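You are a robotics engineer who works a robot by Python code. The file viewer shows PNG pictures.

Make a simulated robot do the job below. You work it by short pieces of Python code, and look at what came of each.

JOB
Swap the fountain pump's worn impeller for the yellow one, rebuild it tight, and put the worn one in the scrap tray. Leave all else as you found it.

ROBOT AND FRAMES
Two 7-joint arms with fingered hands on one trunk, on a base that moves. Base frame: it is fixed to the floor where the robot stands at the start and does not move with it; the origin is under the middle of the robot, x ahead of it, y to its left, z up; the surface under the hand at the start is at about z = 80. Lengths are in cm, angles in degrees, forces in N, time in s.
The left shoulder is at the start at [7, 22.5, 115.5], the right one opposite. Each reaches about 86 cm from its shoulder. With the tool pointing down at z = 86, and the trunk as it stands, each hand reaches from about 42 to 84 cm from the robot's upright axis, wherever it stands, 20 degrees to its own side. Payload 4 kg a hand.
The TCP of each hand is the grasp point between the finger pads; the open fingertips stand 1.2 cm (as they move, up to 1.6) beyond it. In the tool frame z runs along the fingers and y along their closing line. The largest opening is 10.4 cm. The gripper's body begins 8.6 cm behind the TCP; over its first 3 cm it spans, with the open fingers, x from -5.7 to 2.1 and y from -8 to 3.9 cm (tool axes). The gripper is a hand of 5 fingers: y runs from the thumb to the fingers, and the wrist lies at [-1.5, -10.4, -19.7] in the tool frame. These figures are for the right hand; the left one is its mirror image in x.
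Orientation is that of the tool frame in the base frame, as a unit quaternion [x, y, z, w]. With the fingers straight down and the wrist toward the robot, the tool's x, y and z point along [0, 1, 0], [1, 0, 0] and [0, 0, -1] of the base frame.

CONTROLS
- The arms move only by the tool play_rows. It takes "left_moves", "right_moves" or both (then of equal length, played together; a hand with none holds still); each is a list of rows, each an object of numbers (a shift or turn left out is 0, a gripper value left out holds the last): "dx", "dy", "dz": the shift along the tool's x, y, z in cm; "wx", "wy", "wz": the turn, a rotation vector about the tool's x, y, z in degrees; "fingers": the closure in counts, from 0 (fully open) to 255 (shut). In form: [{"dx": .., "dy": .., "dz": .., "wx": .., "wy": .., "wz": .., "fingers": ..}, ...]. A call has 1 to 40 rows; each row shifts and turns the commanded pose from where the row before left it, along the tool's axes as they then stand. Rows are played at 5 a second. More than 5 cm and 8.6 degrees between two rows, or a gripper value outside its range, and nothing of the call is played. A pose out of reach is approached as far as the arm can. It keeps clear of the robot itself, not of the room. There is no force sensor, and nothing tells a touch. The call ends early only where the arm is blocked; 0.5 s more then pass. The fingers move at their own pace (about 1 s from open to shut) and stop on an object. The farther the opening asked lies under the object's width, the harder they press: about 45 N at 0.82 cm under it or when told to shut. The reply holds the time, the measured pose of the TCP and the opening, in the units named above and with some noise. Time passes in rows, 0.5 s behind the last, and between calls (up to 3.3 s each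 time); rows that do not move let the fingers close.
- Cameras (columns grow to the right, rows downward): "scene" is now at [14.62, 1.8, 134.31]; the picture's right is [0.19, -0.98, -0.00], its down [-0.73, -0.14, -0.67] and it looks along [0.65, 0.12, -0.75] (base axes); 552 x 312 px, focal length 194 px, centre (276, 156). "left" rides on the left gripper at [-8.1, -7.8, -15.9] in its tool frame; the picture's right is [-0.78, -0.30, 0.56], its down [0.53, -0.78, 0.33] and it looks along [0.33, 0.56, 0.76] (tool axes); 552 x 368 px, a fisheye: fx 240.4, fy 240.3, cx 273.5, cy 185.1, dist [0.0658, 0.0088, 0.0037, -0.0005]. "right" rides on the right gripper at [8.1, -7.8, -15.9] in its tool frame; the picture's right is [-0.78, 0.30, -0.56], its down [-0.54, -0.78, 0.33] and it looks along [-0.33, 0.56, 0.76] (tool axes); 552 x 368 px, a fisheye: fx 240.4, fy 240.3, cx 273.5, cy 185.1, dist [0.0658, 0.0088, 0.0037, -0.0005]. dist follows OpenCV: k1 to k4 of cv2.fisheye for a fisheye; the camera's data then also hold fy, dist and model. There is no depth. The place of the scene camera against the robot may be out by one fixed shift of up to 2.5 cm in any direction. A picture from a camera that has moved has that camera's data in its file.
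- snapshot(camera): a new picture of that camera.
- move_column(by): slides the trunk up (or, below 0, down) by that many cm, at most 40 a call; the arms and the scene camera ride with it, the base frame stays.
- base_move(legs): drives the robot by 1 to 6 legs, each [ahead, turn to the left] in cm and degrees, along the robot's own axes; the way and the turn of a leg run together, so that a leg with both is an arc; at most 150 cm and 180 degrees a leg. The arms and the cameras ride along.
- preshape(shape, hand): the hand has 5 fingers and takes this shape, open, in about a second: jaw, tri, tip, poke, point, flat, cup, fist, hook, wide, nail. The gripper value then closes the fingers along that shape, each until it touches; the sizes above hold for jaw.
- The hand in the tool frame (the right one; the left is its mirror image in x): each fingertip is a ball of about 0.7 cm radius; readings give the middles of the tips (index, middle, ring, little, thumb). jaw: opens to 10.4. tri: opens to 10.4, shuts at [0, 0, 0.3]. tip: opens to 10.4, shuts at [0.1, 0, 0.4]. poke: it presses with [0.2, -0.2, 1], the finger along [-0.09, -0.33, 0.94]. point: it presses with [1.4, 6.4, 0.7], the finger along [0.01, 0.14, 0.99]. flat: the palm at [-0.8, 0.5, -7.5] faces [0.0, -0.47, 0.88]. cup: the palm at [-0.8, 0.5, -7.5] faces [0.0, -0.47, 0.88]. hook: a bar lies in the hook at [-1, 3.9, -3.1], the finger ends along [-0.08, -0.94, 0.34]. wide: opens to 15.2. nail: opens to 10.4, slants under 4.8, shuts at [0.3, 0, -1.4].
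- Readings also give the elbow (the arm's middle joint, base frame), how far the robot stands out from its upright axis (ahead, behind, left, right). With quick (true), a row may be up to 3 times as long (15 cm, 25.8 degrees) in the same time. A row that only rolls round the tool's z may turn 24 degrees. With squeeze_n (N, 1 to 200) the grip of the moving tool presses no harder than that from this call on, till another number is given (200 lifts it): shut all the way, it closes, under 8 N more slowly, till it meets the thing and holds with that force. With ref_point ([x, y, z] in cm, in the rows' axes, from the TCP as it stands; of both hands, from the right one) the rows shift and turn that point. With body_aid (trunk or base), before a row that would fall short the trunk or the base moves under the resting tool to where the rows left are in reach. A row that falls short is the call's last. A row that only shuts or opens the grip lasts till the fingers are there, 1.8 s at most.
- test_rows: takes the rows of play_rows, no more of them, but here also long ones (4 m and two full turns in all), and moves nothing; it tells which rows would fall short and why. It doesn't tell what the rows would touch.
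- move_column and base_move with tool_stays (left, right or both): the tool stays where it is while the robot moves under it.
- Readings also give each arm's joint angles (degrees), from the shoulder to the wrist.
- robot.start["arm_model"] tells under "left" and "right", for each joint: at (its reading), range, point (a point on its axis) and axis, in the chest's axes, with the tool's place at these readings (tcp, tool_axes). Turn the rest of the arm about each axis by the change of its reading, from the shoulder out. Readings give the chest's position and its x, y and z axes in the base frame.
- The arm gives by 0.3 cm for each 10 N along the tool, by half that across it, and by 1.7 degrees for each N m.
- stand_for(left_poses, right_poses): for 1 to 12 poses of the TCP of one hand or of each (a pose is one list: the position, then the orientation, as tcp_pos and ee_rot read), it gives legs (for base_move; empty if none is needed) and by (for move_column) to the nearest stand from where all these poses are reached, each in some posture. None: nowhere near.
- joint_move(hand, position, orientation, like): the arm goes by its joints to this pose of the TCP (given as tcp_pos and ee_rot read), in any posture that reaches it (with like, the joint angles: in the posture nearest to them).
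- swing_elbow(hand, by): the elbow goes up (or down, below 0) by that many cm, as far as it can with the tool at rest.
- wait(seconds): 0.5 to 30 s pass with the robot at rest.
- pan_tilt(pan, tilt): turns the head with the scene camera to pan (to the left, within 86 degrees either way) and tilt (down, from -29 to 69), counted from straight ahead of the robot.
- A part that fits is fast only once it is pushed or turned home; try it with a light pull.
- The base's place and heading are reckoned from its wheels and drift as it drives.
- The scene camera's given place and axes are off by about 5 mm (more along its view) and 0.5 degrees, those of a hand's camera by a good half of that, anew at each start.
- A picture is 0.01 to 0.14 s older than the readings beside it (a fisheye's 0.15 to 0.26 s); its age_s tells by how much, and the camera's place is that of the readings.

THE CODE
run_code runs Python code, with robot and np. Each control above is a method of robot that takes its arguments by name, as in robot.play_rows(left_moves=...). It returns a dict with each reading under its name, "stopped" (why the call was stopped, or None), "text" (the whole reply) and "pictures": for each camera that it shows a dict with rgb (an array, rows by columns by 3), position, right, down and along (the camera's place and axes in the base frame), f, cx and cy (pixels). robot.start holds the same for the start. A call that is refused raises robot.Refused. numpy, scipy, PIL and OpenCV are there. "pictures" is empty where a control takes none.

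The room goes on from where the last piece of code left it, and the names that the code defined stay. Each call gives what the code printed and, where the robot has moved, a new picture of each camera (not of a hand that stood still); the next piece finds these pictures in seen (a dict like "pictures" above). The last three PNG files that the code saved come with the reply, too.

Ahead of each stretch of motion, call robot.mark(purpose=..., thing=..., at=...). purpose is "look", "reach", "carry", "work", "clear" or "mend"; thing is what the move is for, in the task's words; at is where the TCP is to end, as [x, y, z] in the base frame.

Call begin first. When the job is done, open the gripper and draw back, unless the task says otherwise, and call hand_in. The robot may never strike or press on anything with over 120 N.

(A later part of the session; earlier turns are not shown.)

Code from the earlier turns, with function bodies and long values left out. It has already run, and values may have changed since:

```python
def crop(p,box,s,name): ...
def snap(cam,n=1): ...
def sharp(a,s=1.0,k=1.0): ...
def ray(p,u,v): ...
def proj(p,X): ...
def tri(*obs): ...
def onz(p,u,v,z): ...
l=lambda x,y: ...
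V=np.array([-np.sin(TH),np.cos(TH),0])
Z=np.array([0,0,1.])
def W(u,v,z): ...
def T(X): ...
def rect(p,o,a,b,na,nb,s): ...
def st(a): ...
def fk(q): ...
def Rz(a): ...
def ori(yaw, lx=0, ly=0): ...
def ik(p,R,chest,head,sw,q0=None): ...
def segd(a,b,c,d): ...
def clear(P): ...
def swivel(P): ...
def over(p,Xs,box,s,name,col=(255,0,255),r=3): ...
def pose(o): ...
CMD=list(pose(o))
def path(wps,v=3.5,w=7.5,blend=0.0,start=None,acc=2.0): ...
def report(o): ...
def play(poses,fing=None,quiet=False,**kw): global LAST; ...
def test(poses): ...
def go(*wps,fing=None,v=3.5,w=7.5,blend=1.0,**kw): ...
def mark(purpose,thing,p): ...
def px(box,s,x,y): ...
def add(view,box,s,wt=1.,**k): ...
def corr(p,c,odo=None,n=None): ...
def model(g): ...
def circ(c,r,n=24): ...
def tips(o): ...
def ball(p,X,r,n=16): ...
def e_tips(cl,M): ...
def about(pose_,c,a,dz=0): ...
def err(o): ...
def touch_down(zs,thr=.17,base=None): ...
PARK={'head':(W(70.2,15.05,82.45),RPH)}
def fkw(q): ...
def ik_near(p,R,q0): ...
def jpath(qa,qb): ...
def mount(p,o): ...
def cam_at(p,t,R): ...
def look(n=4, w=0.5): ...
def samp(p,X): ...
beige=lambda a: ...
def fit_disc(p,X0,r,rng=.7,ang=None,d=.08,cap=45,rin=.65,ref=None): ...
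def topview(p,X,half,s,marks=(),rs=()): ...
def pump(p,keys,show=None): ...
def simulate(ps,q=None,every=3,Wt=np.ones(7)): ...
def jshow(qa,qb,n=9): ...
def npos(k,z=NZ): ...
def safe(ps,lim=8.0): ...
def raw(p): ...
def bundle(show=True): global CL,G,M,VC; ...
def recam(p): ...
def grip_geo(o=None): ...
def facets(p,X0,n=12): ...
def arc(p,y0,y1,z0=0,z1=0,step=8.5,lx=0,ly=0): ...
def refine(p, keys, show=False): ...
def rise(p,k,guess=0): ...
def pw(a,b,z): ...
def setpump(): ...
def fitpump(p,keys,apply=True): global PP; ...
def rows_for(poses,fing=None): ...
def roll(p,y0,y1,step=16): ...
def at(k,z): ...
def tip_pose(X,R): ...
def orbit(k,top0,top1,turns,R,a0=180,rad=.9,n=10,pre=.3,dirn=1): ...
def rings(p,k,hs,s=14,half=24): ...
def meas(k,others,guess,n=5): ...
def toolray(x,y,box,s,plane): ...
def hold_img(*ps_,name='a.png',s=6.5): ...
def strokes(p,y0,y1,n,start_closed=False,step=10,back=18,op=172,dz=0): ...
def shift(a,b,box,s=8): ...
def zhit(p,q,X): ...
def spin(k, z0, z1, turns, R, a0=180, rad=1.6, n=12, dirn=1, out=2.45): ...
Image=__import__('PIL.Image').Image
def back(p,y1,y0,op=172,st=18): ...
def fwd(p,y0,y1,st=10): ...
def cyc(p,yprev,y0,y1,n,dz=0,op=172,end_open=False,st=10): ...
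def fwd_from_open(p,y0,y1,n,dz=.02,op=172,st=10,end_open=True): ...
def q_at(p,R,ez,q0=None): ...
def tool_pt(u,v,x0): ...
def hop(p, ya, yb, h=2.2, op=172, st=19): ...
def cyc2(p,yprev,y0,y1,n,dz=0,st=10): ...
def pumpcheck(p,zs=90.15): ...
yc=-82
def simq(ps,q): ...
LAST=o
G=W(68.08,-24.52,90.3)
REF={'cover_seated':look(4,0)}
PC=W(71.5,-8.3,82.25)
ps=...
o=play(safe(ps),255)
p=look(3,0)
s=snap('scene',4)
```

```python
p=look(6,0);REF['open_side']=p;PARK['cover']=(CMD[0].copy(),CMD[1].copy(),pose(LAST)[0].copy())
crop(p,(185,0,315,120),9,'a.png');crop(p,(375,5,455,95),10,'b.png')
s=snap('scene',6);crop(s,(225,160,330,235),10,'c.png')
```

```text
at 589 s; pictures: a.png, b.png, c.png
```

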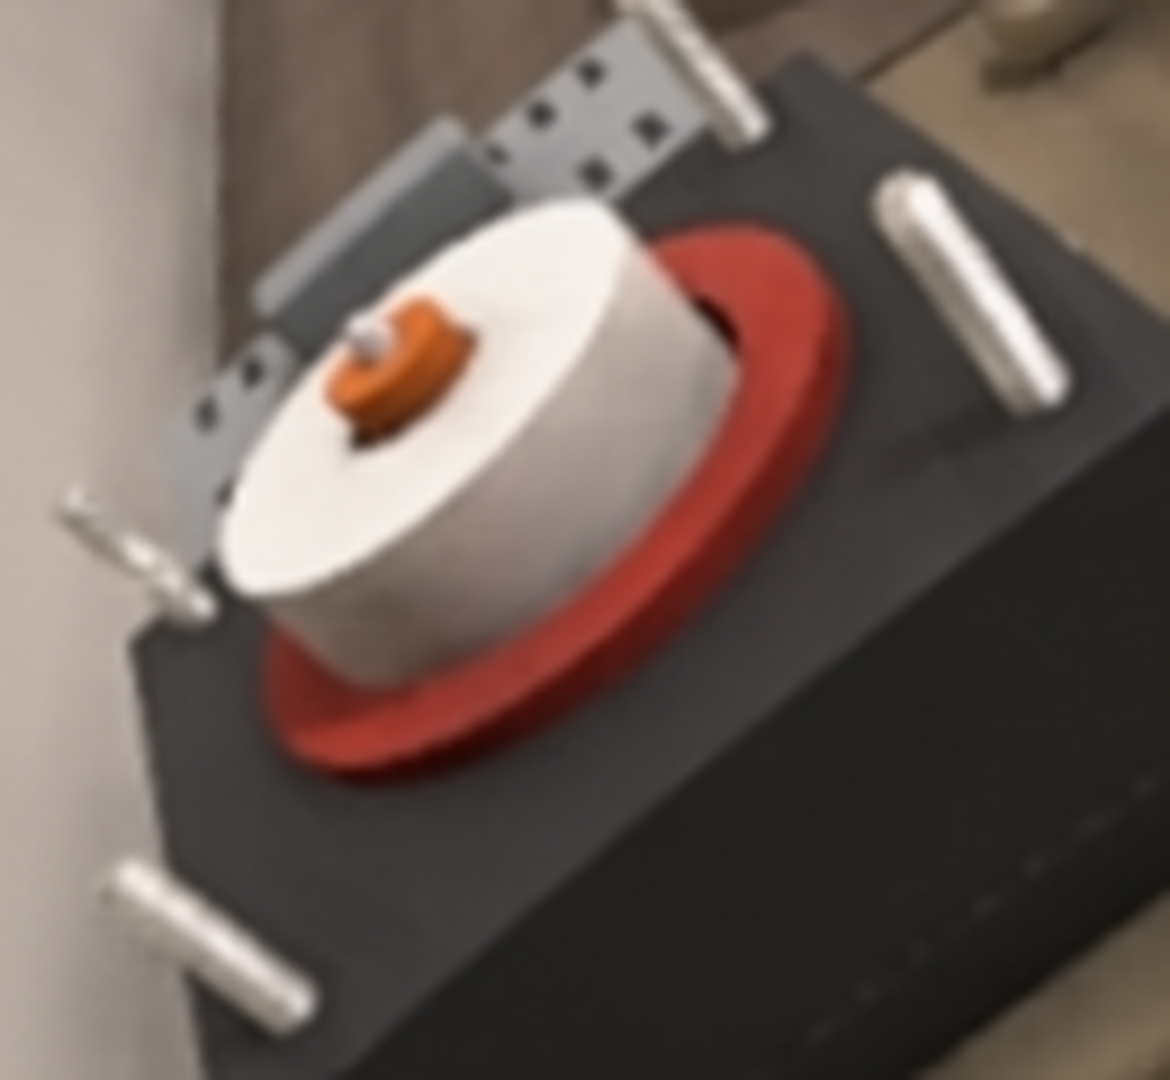

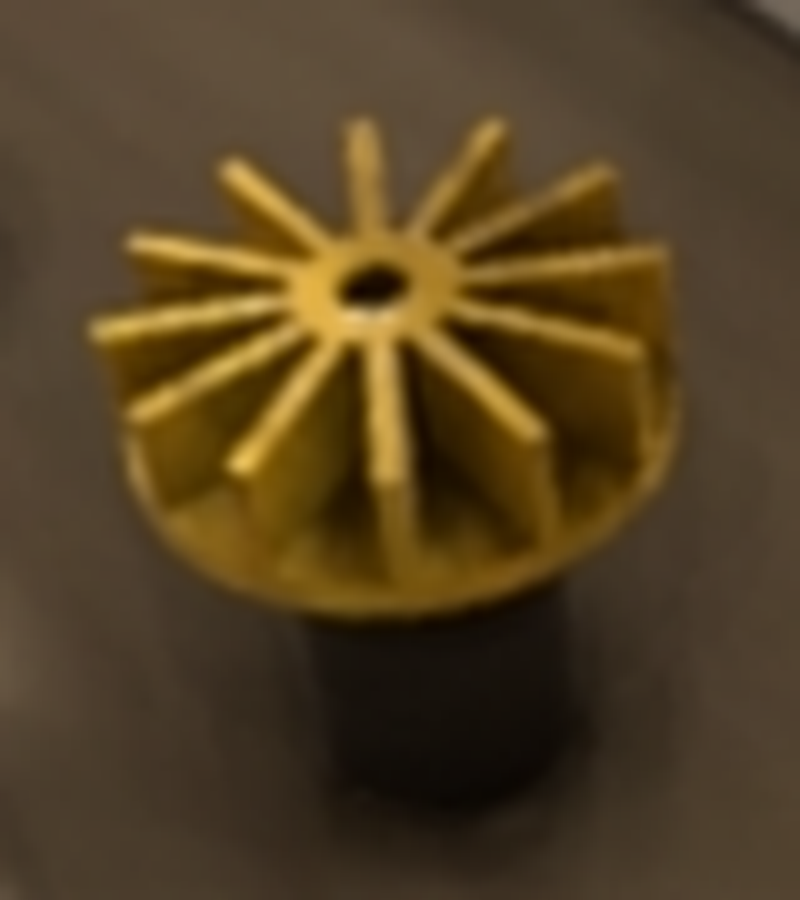

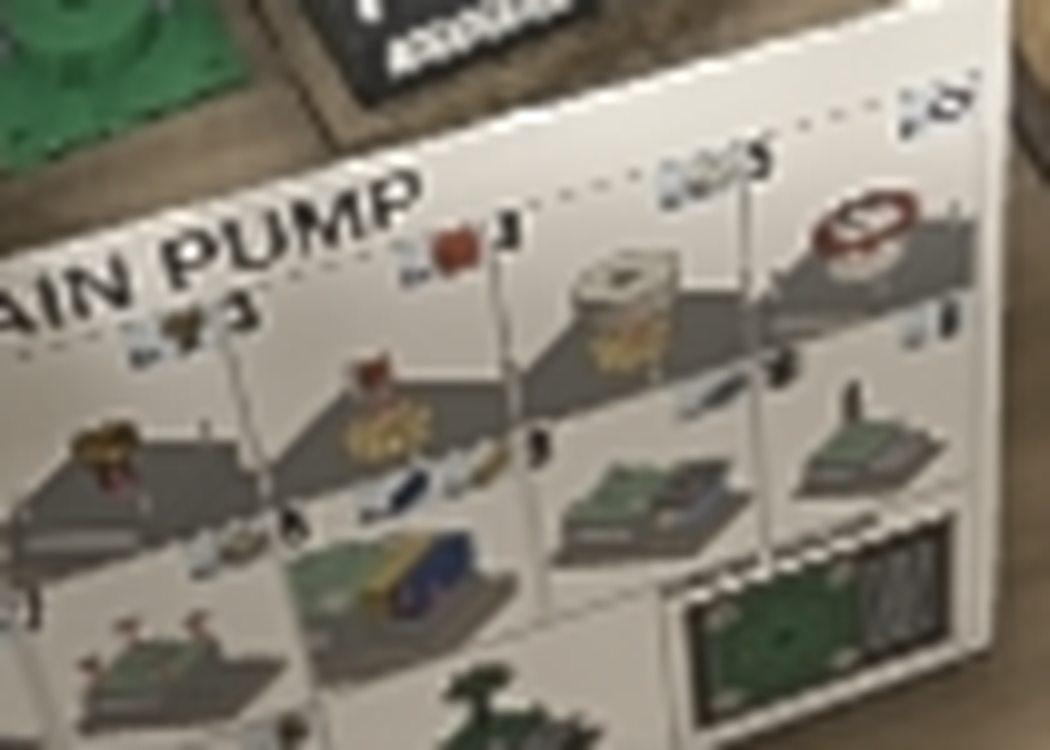

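```python
def P9(x,y,box=(185,0),s=9): return ((x+.5)/s-.5+box[0],(y+.5)/s-.5+box[1])
def on_axis(p,uv,A):
    o_,d=ray(p,*uv);h=A[:2]-o_[:2];t_=(h@d[:2])/(d[:2]@d[:2]);Y=o_+d*t_;return T(Y),round(float(np.cross(np.r_[d[:2]/np.linalg.norm(d[:2]),0],Y-A)[2]),2)
A=pw(0,0,90)
for nm,xy in dict(shaft=(366,332),bushtop=(385,356),captop=(418,398),ringtop=(555,495)).items(): print(nm,on_axis(p,P9(*xy),A))
for nm,a,b in (('nFL',(908,195),(1040,385)),('nBL',(130,880),(290,1005)),('nBR',(75,500),(200,603)),('nFR',(640,-10),(748,125))): print(nm,on_axis(p,P9(*a),M[nm]),on_axis(p,P9(*b),M[nm]))
print('imp',on_axis(p,P9(375,285,(375,5),10),M['imp']))
pts=circ(pw(0,0,90.0),2.6,36)+circ(pw(0,0,88.05),3.8,36)+circ(pw(0,0,88.05),2.85,36)+circ(pw(0,0,90.6),.7,16)
over(p,pts,(185,0,315,120),9,'a.png',r=2)
```

```text
shaft (array([ 68.29, -24.51,  90.58]), 0.14)
bushtop (array([ 68.32, -24.51,  90.23]), 0.18)
captop (array([ 68.39, -24.49,  89.61]), 0.24)
ringtop (array([ 68.05, -24.57,  87.61]), -0.1)
nFL (array([ 62.8 , -20.45,  89.99]), 0.07) (array([ 62.8 , -20.45,  87.6 ]), 0.07)
nBL (array([ 72.35, -19.07,  89.91]), 0.11) (array([ 72.38, -19.05,  87.63]), 0.15)
nBR (array([ 73.66, -28.62,  89.99]), 0.09) (array([ 73.62, -28.63,  87.7 ]), 0.05)
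nFR (array([ 64.16, -29.97,  89.97]), 0.11) (array([ 64.14, -29.97,  87.68]), 0.09)
imp (array([ 54.55, -17.13,  85.19]), 0.03)
at 589 s; pictures: a.png
```

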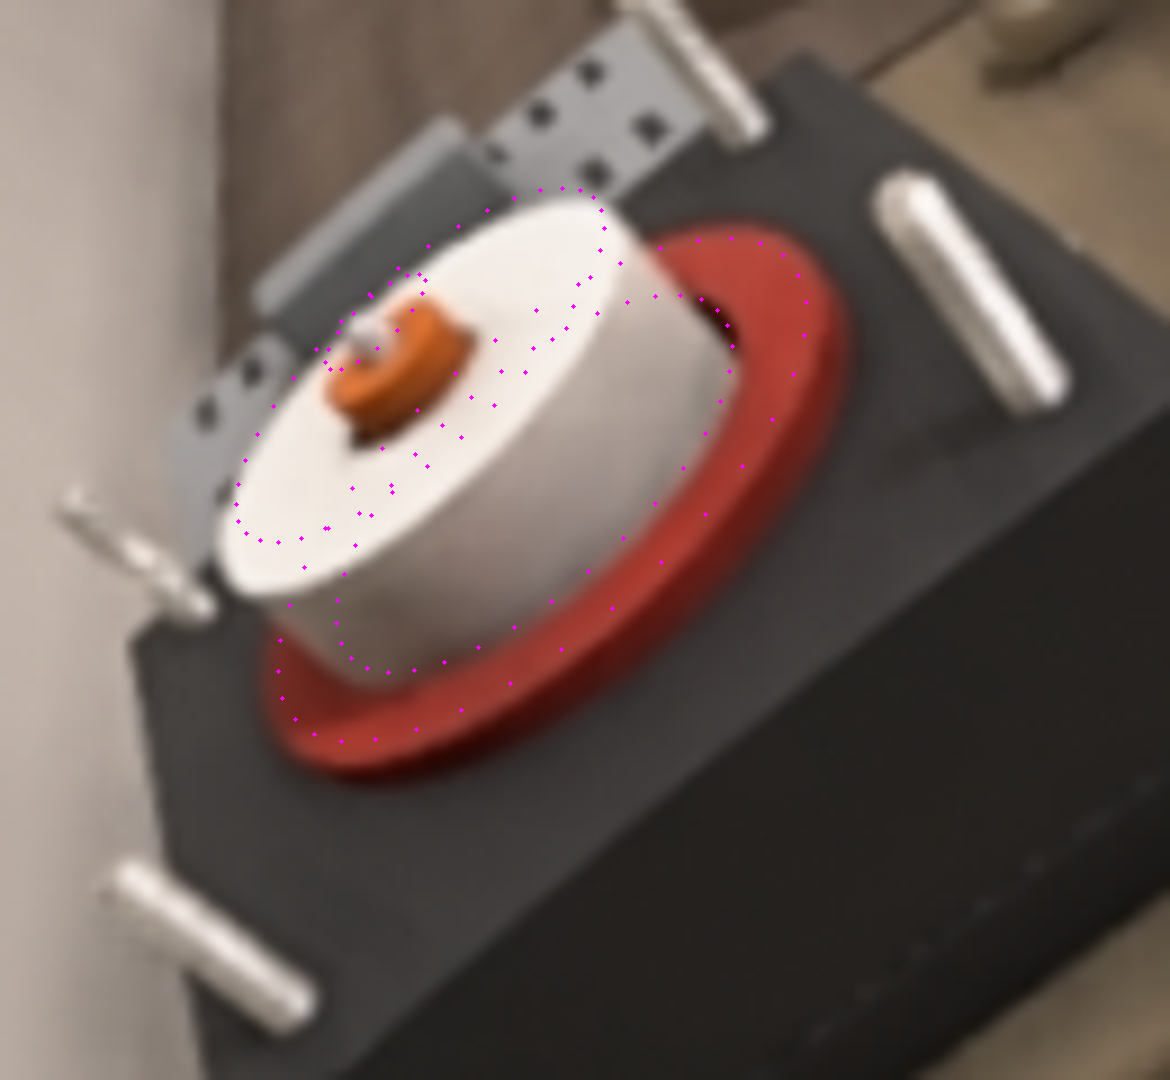

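```python
mark('clear','pump cover',PC+Z*8)
o=play([(PC,ori(yc))],55,quiet=True)
CP=W(68.25,-24.52,89.3)
mark('reach','white impeller cap',CP+Z*4.5)
ps=path([(PC+Z*9,ori(yc)),(W(70.5,-13,95),ori(yc)),(CP+Z*5.5+V*2,ori(yc)),(CP+Z*4.2,ori(yc))],blend=1.2)
n=len(ps);f=[55]*3+list(np.linspace(55,75,n-3))
o=play(safe(ps),f)
p=look(5,0);REF['cap_top']=p
Xi,sc=fit_disc(p,M['imp'],.3,rng=.6,d=.08,rin=.2,cap=200);print(T(Xi),sc,proj(p,Xi))
X,sc=fit_disc(p,pw(0,0,89.6),2.75);print('cap',T(X),sc)
over(p,circ(X,2.75),(230,170,380,300),7,'a.png',r=2)
Image.fromarray(topview(p,pw(0,0,89.6),7,70)).save('b.png')
```

```text
t 592.8 stop None tcp [ 68.35 -24.71  93.47] err [ 0.1  -0.19 -0.03] rot [0.12 0.11 0.18] w 7.58 elbow [ 50.9  10.8 118.7] q [15.4, 58.6, -18.6, 74.4, 79.5, -48.4, -31.3] chest z 135.35
[ 54.63 -17.18  85.19] 12.813297913834367 [[471.94 262.34]]
cap [ 68.39 -24.52  89.6 ] 8.558264031054053
at 593 s; pictures: scene, left, a.png, b.png
```

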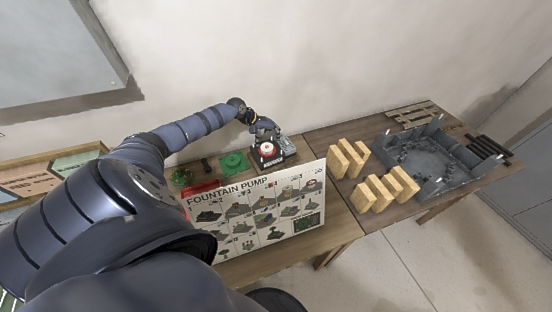

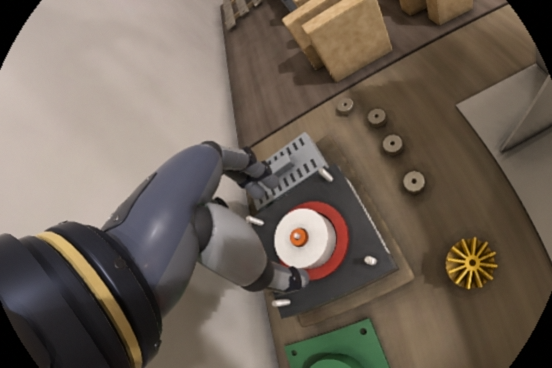

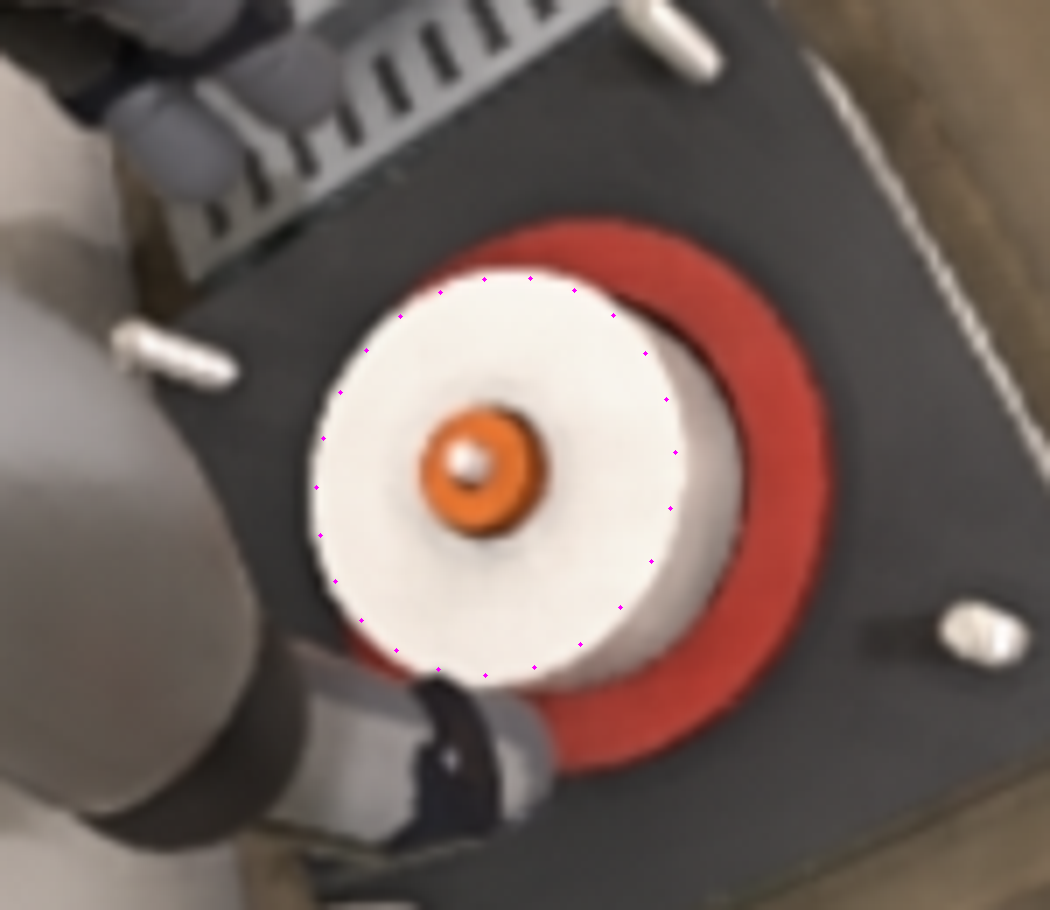

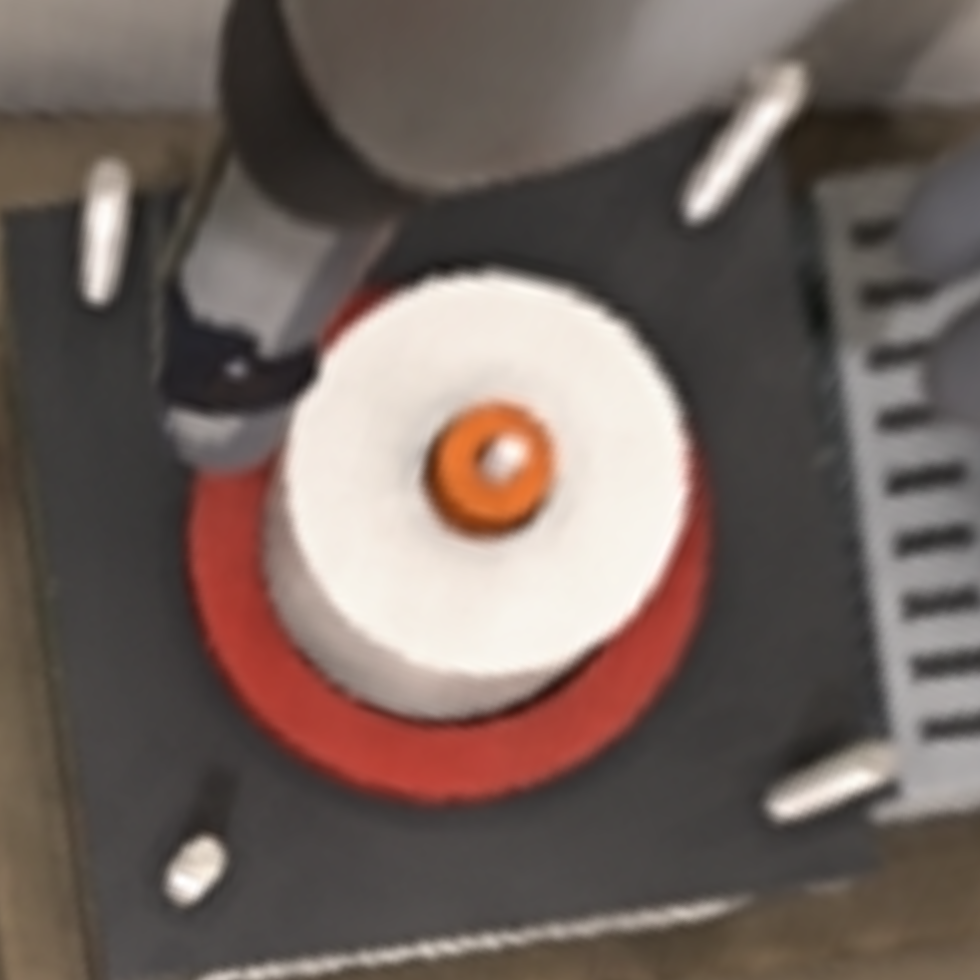

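```python
CP=W(68.27,-24.47,89.35)
mark('reach','white impeller cap',CP)
ps=path([(CP,ori(yc))],v=1.6)
o=play(safe(ps),80)
p=look(3,0);X,sc=fit_disc(p,pw(0,0,89.6),2.87);print('cap',T(X),sc)
```

```text
t 594.0 stop None tcp [ 68.13 -24.48  89.4 ] err [-0.14 -0.01  0.05] rot [0.01 0.11 0.18] w 7.3 elbow [ 49.9  10.  116.7] q [15.0, 54.6, -19.3, 69.0, 79.8, -45.4, -36.7] chest z 135.35
cap [ 68.35 -24.45  89.6 ] 7.53140734785758
at 594 s; pictures: scene, left
```

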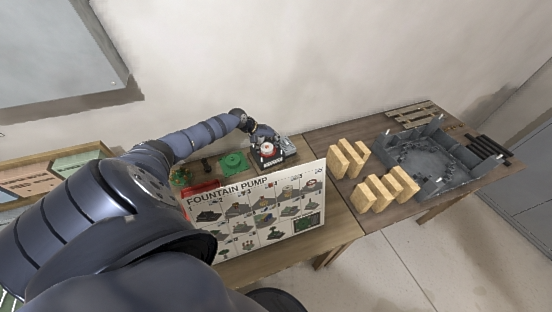

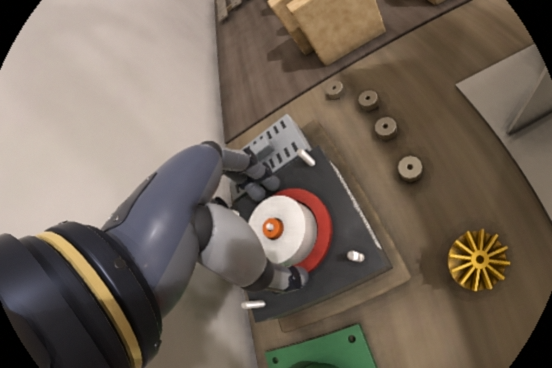

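```python
CP=W(68.4,-24.46,89.3)
o=play([(CP,ori(yc))],255,squeeze_n=9);grip_geo()
REF['cap_seated']=look(4,0)
mark('carry','white impeller cap',CP+Z*.8)
o=play([(CP+Z*z,ori(yc)) for z in (.25,.5,.8)],255);grip_geo()
p=look(3,0)
Image.fromarray(np.hstack([over(x,[],(230,165,345,295),5,None) for x in (REF['cap_seated'],p)])).save('a.png')
```

```text
t 594.7 stop None tcp [ 68.27 -24.44  89.35] err [-0.13  0.02  0.05] rot [-0.23  0.01  0.18] w 6.17 elbow [ 49.8  10.1 117. ] q [15.1, 54.6, -19.2, 68.7, 80.0, -45.4, -37.1] chest z 135.35
  tips [[-0.8, 3.55, 0.36], [0.91, 3.54, 0.38], [-0.02, -4.03, 0.33]] centre [ 0.03 -0.19] R 3.84 windup -1.0
t 596.0 stop None tcp [ 68.31 -24.46  90.23] err [-0.09 -0.    0.13] rot [-0.23  0.01  0.18] w 4.84 elbow [ 50.1  10.5 117.3] q [15.0, 55.5, -18.9, 69.9, 79.9, -46.0, -36.0] chest z 135.35
  tips [[-0.88, 2.91, 0.43], [0.81, 2.88, 0.4], [-0.07, -3.57, 0.32]] centre [-0.09 -0.28] R 3.29 windup -0.0
at 596 s; pictures: scene, left, a.png
```

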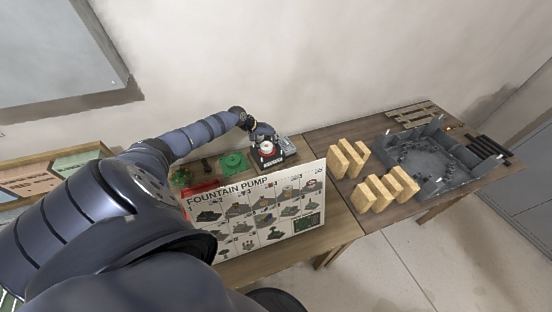

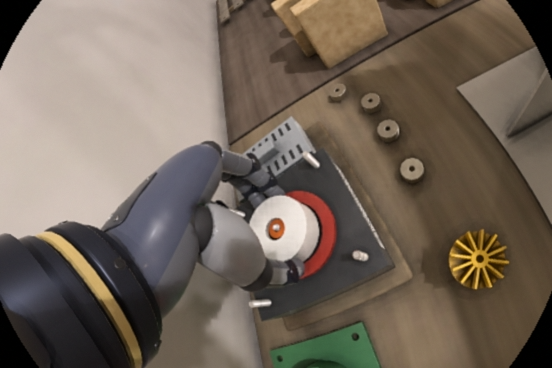

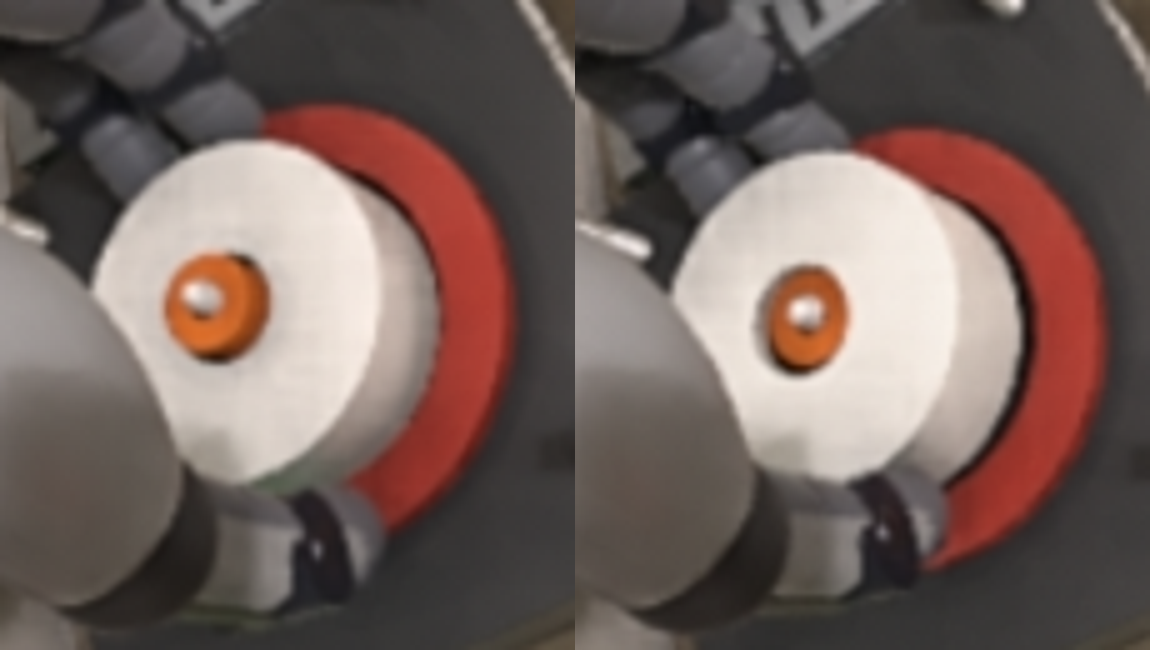

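```python
PK=W(71.45,-8.5,85.4)
mark('carry','white impeller cap',PK)
ps=path([(CP+Z*3.6,ori(yc))],v=1.0,acc=1)
ps+=path([(CP+Z*5+V*1,ori(yc)),(W(71.2,-9.5,93),ori(yc)),(PK+Z*4,ori(yc)),(PK+Z*2.2,ori(yc))],start=ps[-1],v=3.2,blend=1)
o=play(safe(ps),255);grip_geo()
p=look(4,0);REF['nocap_side']=p
crop(p,(200,130,400,330),5,'a.png');crop(p,(185,0,345,140),7,'b.png')
```

```text
t 598.6 stop None tcp [71.18 -8.54 87.46] err [-0.27 -0.04 -0.14] rot [-0.22  0.13  0.06] w 4.71 elbow [ 48.2  18.6 119.8] q [-13.3, 61.6, 1.0, 66.4, 104.3, -44.0, -63.0] chest z 135.36
  tips [[-0.89, 2.79, 0.33], [0.81, 2.88, 0.4], [-0.19, -3.64, 0.32]] centre [ 0.13 -0.35] R 3.3 windup -1.0
at 599 s; pictures: scene, left, a.png, b.png
```

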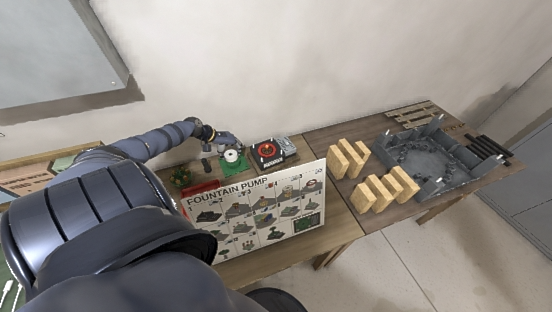

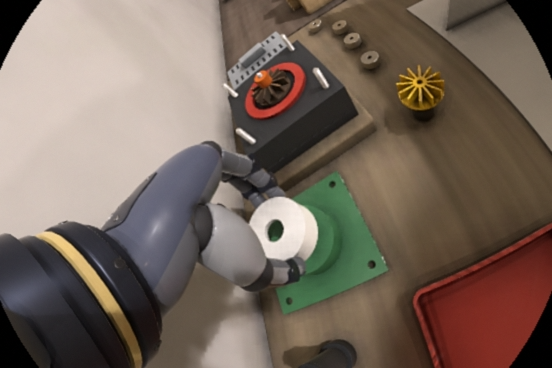

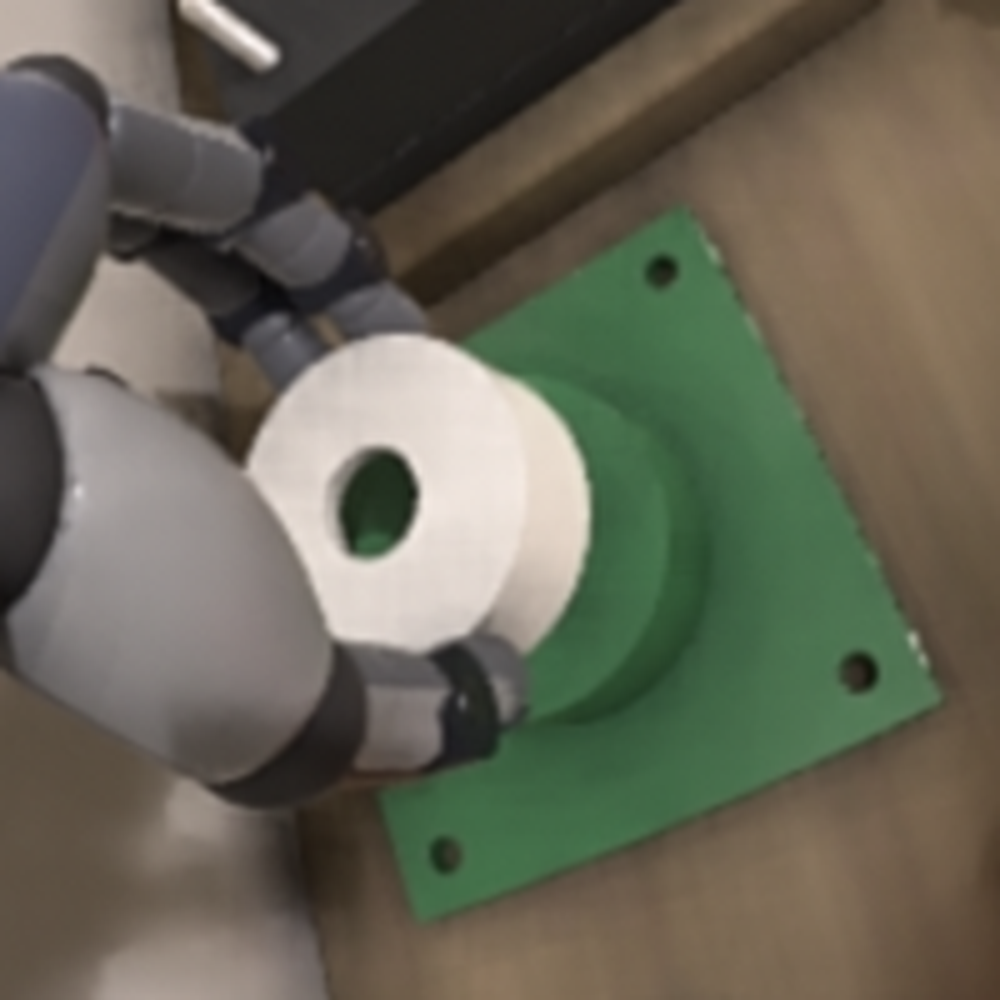

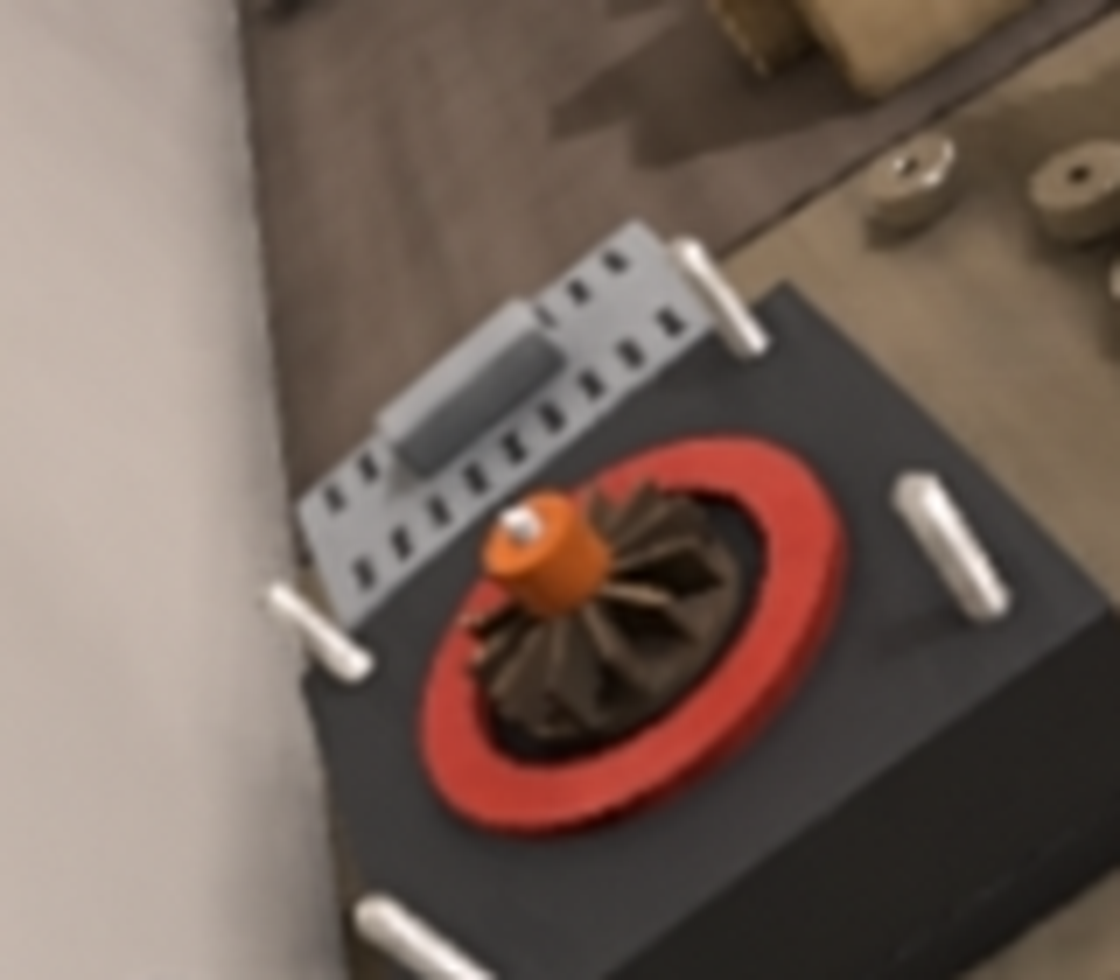

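```python
hs=[T(onz(p,*P9(x,y,(200,130),5),80.85)) for x,y in ((661,271),(857,671),(446,854))]
print(hs,'centre',(hs[0]+hs[2])/2)
t,R=p['tcp'];X,sc=fit_disc(p,t+Z*.2+V*.3,2.87);print('cap',T(X),sc)
for nm,xy in dict(shaft=(516,520),bushtop=(530,538),bushbot=(562,572),disc=(610,628),ringtop=(628,628)).items(): print(nm,on_axis(p,P9(*xy,(185,0),7),pw(0,0,90)))
for nm,a,b in (('nFL',(917,492),(990,603)),('nBR',(280,597),(357,665)),('nFR',(685,250),(752,343))): print(nm,on_axis(p,P9(*a,(185,0),7),M[nm]),on_axis(p,P9(*b,(185,0),7),M[nm]))
A0=W(68.15,-24.55,0)
over(p,circ(A0+Z*88.9,2.2,36)+circ(A0+Z*87.9,4.05,36)+circ(A0+Z*87.9,3.0,36)+circ(A0+Z*90.1,.8,16),(235,50,315,130),13,'a.png',r=2)
```

```text
[array([ 67.13, -13.45,  80.85]), array([66.05, -4.17, 80.85]), array([75.31, -3.07, 80.85])] centre [71.22 -8.26 80.85]
cap [71.39 -8.39 87.66] 5.275434725212265
shaft (array([ 68.16, -24.55,  89.95]), 0.01)
bushtop (array([ 68.2 , -24.54,  89.54]), 0.05)
bushbot (array([ 68.19, -24.54,  88.66]), 0.04)
disc (array([ 68.24, -24.53,  87.21]), 0.09)
ringtop (array([ 68.03, -24.58,  86.97]), -0.13)
nFL (array([ 62.7 , -20.45,  89.31]), -0.03) (array([ 62.67, -20.45,  86.92]), -0.05)
nBR (array([ 73.52, -28.67,  89.16]), -0.06) (array([ 73.53, -28.67,  86.94]), -0.05)
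nFR (array([ 63.97, -29.98,  89.3 ]), -0.08) (array([ 63.98, -29.98,  86.96]), -0.06)
at 599 s; pictures: a.png
```

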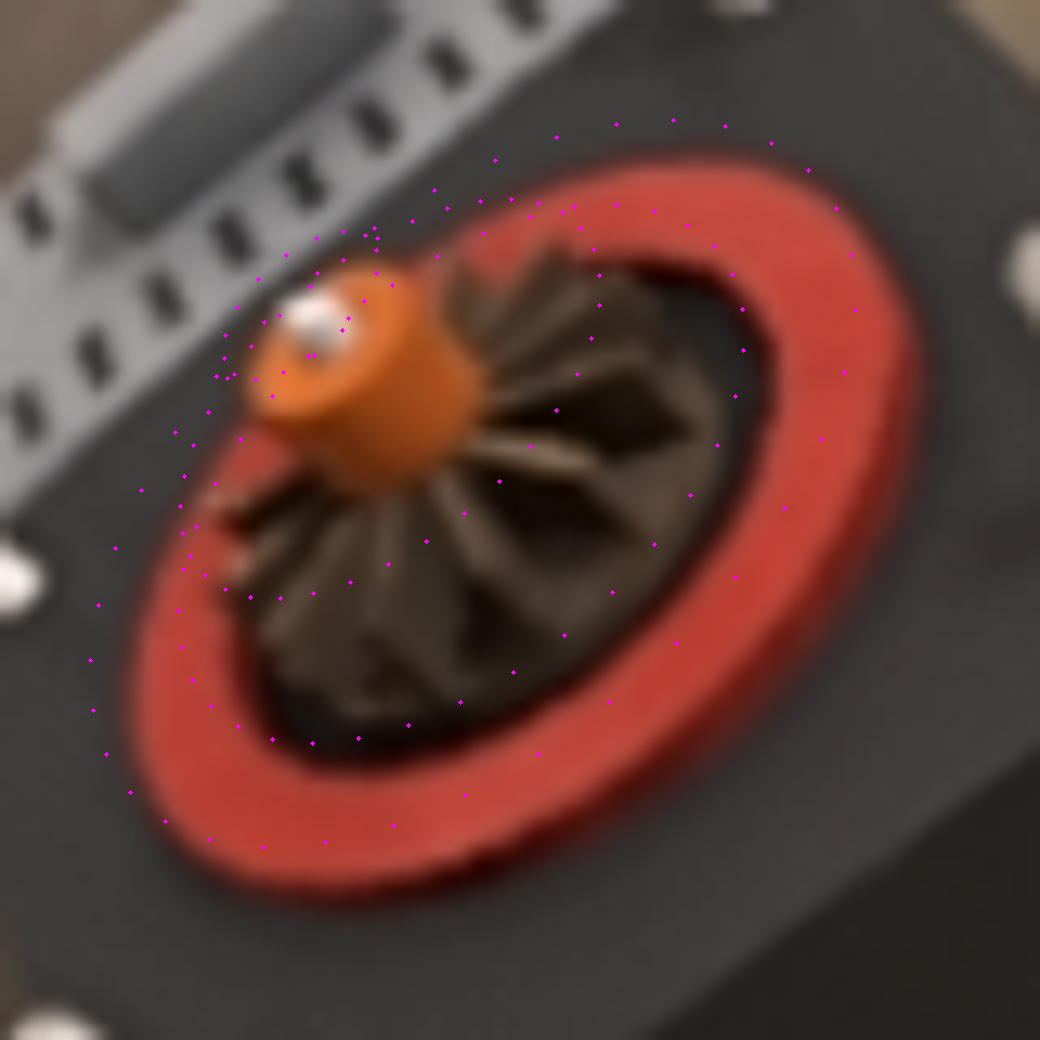

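```python
PK=W(71.35,-8.42,85.4)
ps=[(PK+Z*z,ori(yc)) for z in (1.4,.7,.25,0)]
o=play(safe(ps),255);grip_geo()
p=look(3,0);crop(p,(200,130,400,330),5,'a.png');s=snap('scene',4);crop(s,(200,120,270,185),12,'b.png')
```

```text
t 599.6 stop None tcp [71.21 -8.44 85.48] err [-0.14 -0.02  0.08] rot [-0.11  0.12  0.18] w 4.72 elbow [ 47.8  17.6 118. ] q [-9.6, 58.7, -0.9, 62.2, 103.3, -44.6, -66.2] chest z 135.36
  tips [[-0.89, 2.79, 0.33], [0.81, 2.88, 0.4], [0.01, -3.58, 0.29]] centre [ 0.13 -0.31] R 3.27 windup 0.0
at 600 s; pictures: scene, left, a.png, b.png
```

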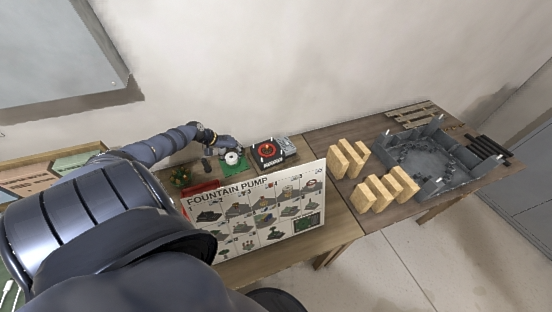

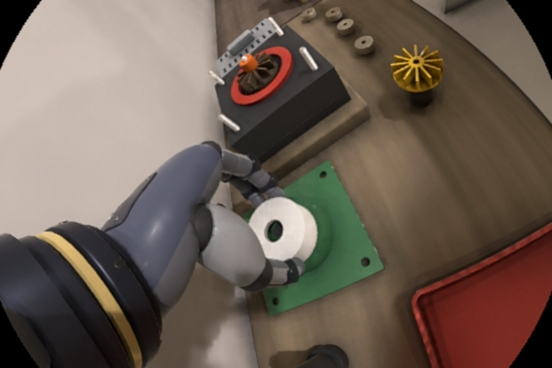

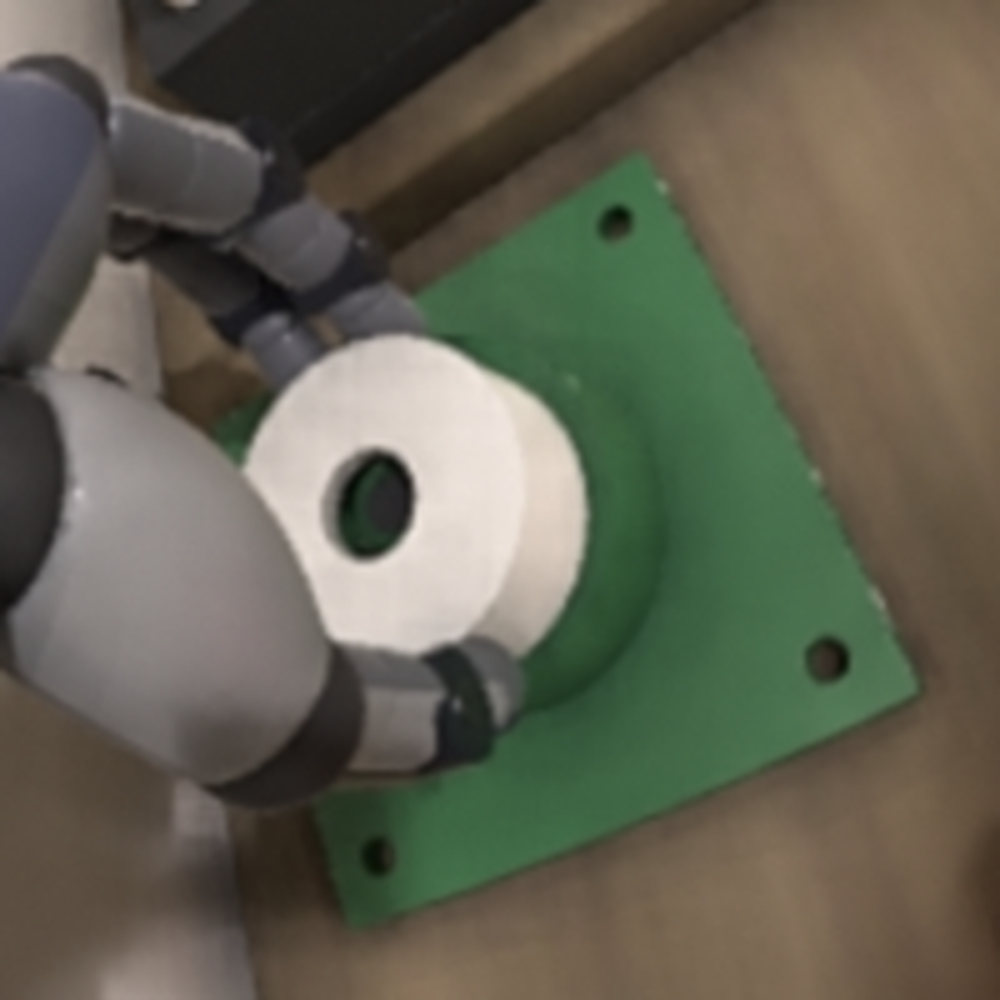

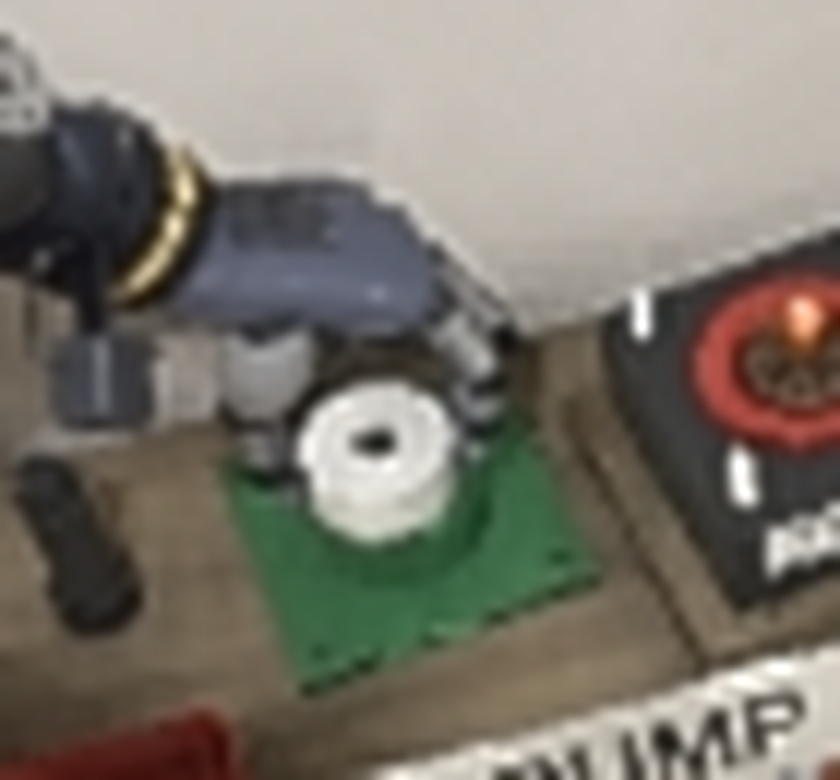

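```python
PARK['cap']=(CMD[0].copy(),CMD[1].copy(),pose(LAST)[0].copy())
mark('clear','white impeller cap',PK+Z*6)
o=play([(PK,ori(yc))],78,quiet=True)
BU=W(68.3,-24.5,90.15)
mark('reach','orange bush',BU+Z*3)
ps=path([(PK+Z*6.5,ori(yc)),(W(70.5,-13,94.5),ori(yc)),(BU+Z*4.5+V*2,ori(yc)),(BU+Z*3,ori(yc))],blend=1.2)
n=len(ps);f=[78]*3+list(np.linspace(78,185,n-4))+[185]
o=play(safe(ps),f)
p=look(5,0);REF['bush_top']=p
Xi,sc=fit_disc(p,M['imp'],.3,rng=.6,d=.08,rin=.2,cap=200);print(T(Xi),sc,proj(p,Xi))
X,sc=fit_disc(p,pw(0,0,90.25),.8,rin=.75);print('bush',T(X),sc)
over(p,circ(X,.8),(250,180,370,290),9,'a.png',r=2)
Image.fromarray(topview(p,pw(0,0,88.9),5,100)).save('b.png')
```

```text
t 603.2 stop None tcp [ 68.37 -24.73  93.33] err [ 0.07 -0.23  0.18] rot [-0.11  0.12  0.18] w 3.1 elbow [ 51.4  10.8 119. ] q [15.8, 59.0, -19.9, 73.9, 80.4, -47.5, -31.7] chest z 135.24
[ 54.44 -17.29  85.19] 12.827462018694058 [[474.09 260.78]]
bush [ 68.17 -24.61  90.25] 8.772643769672223
at 603 s; pictures: scene, left, a.png, b.png
```

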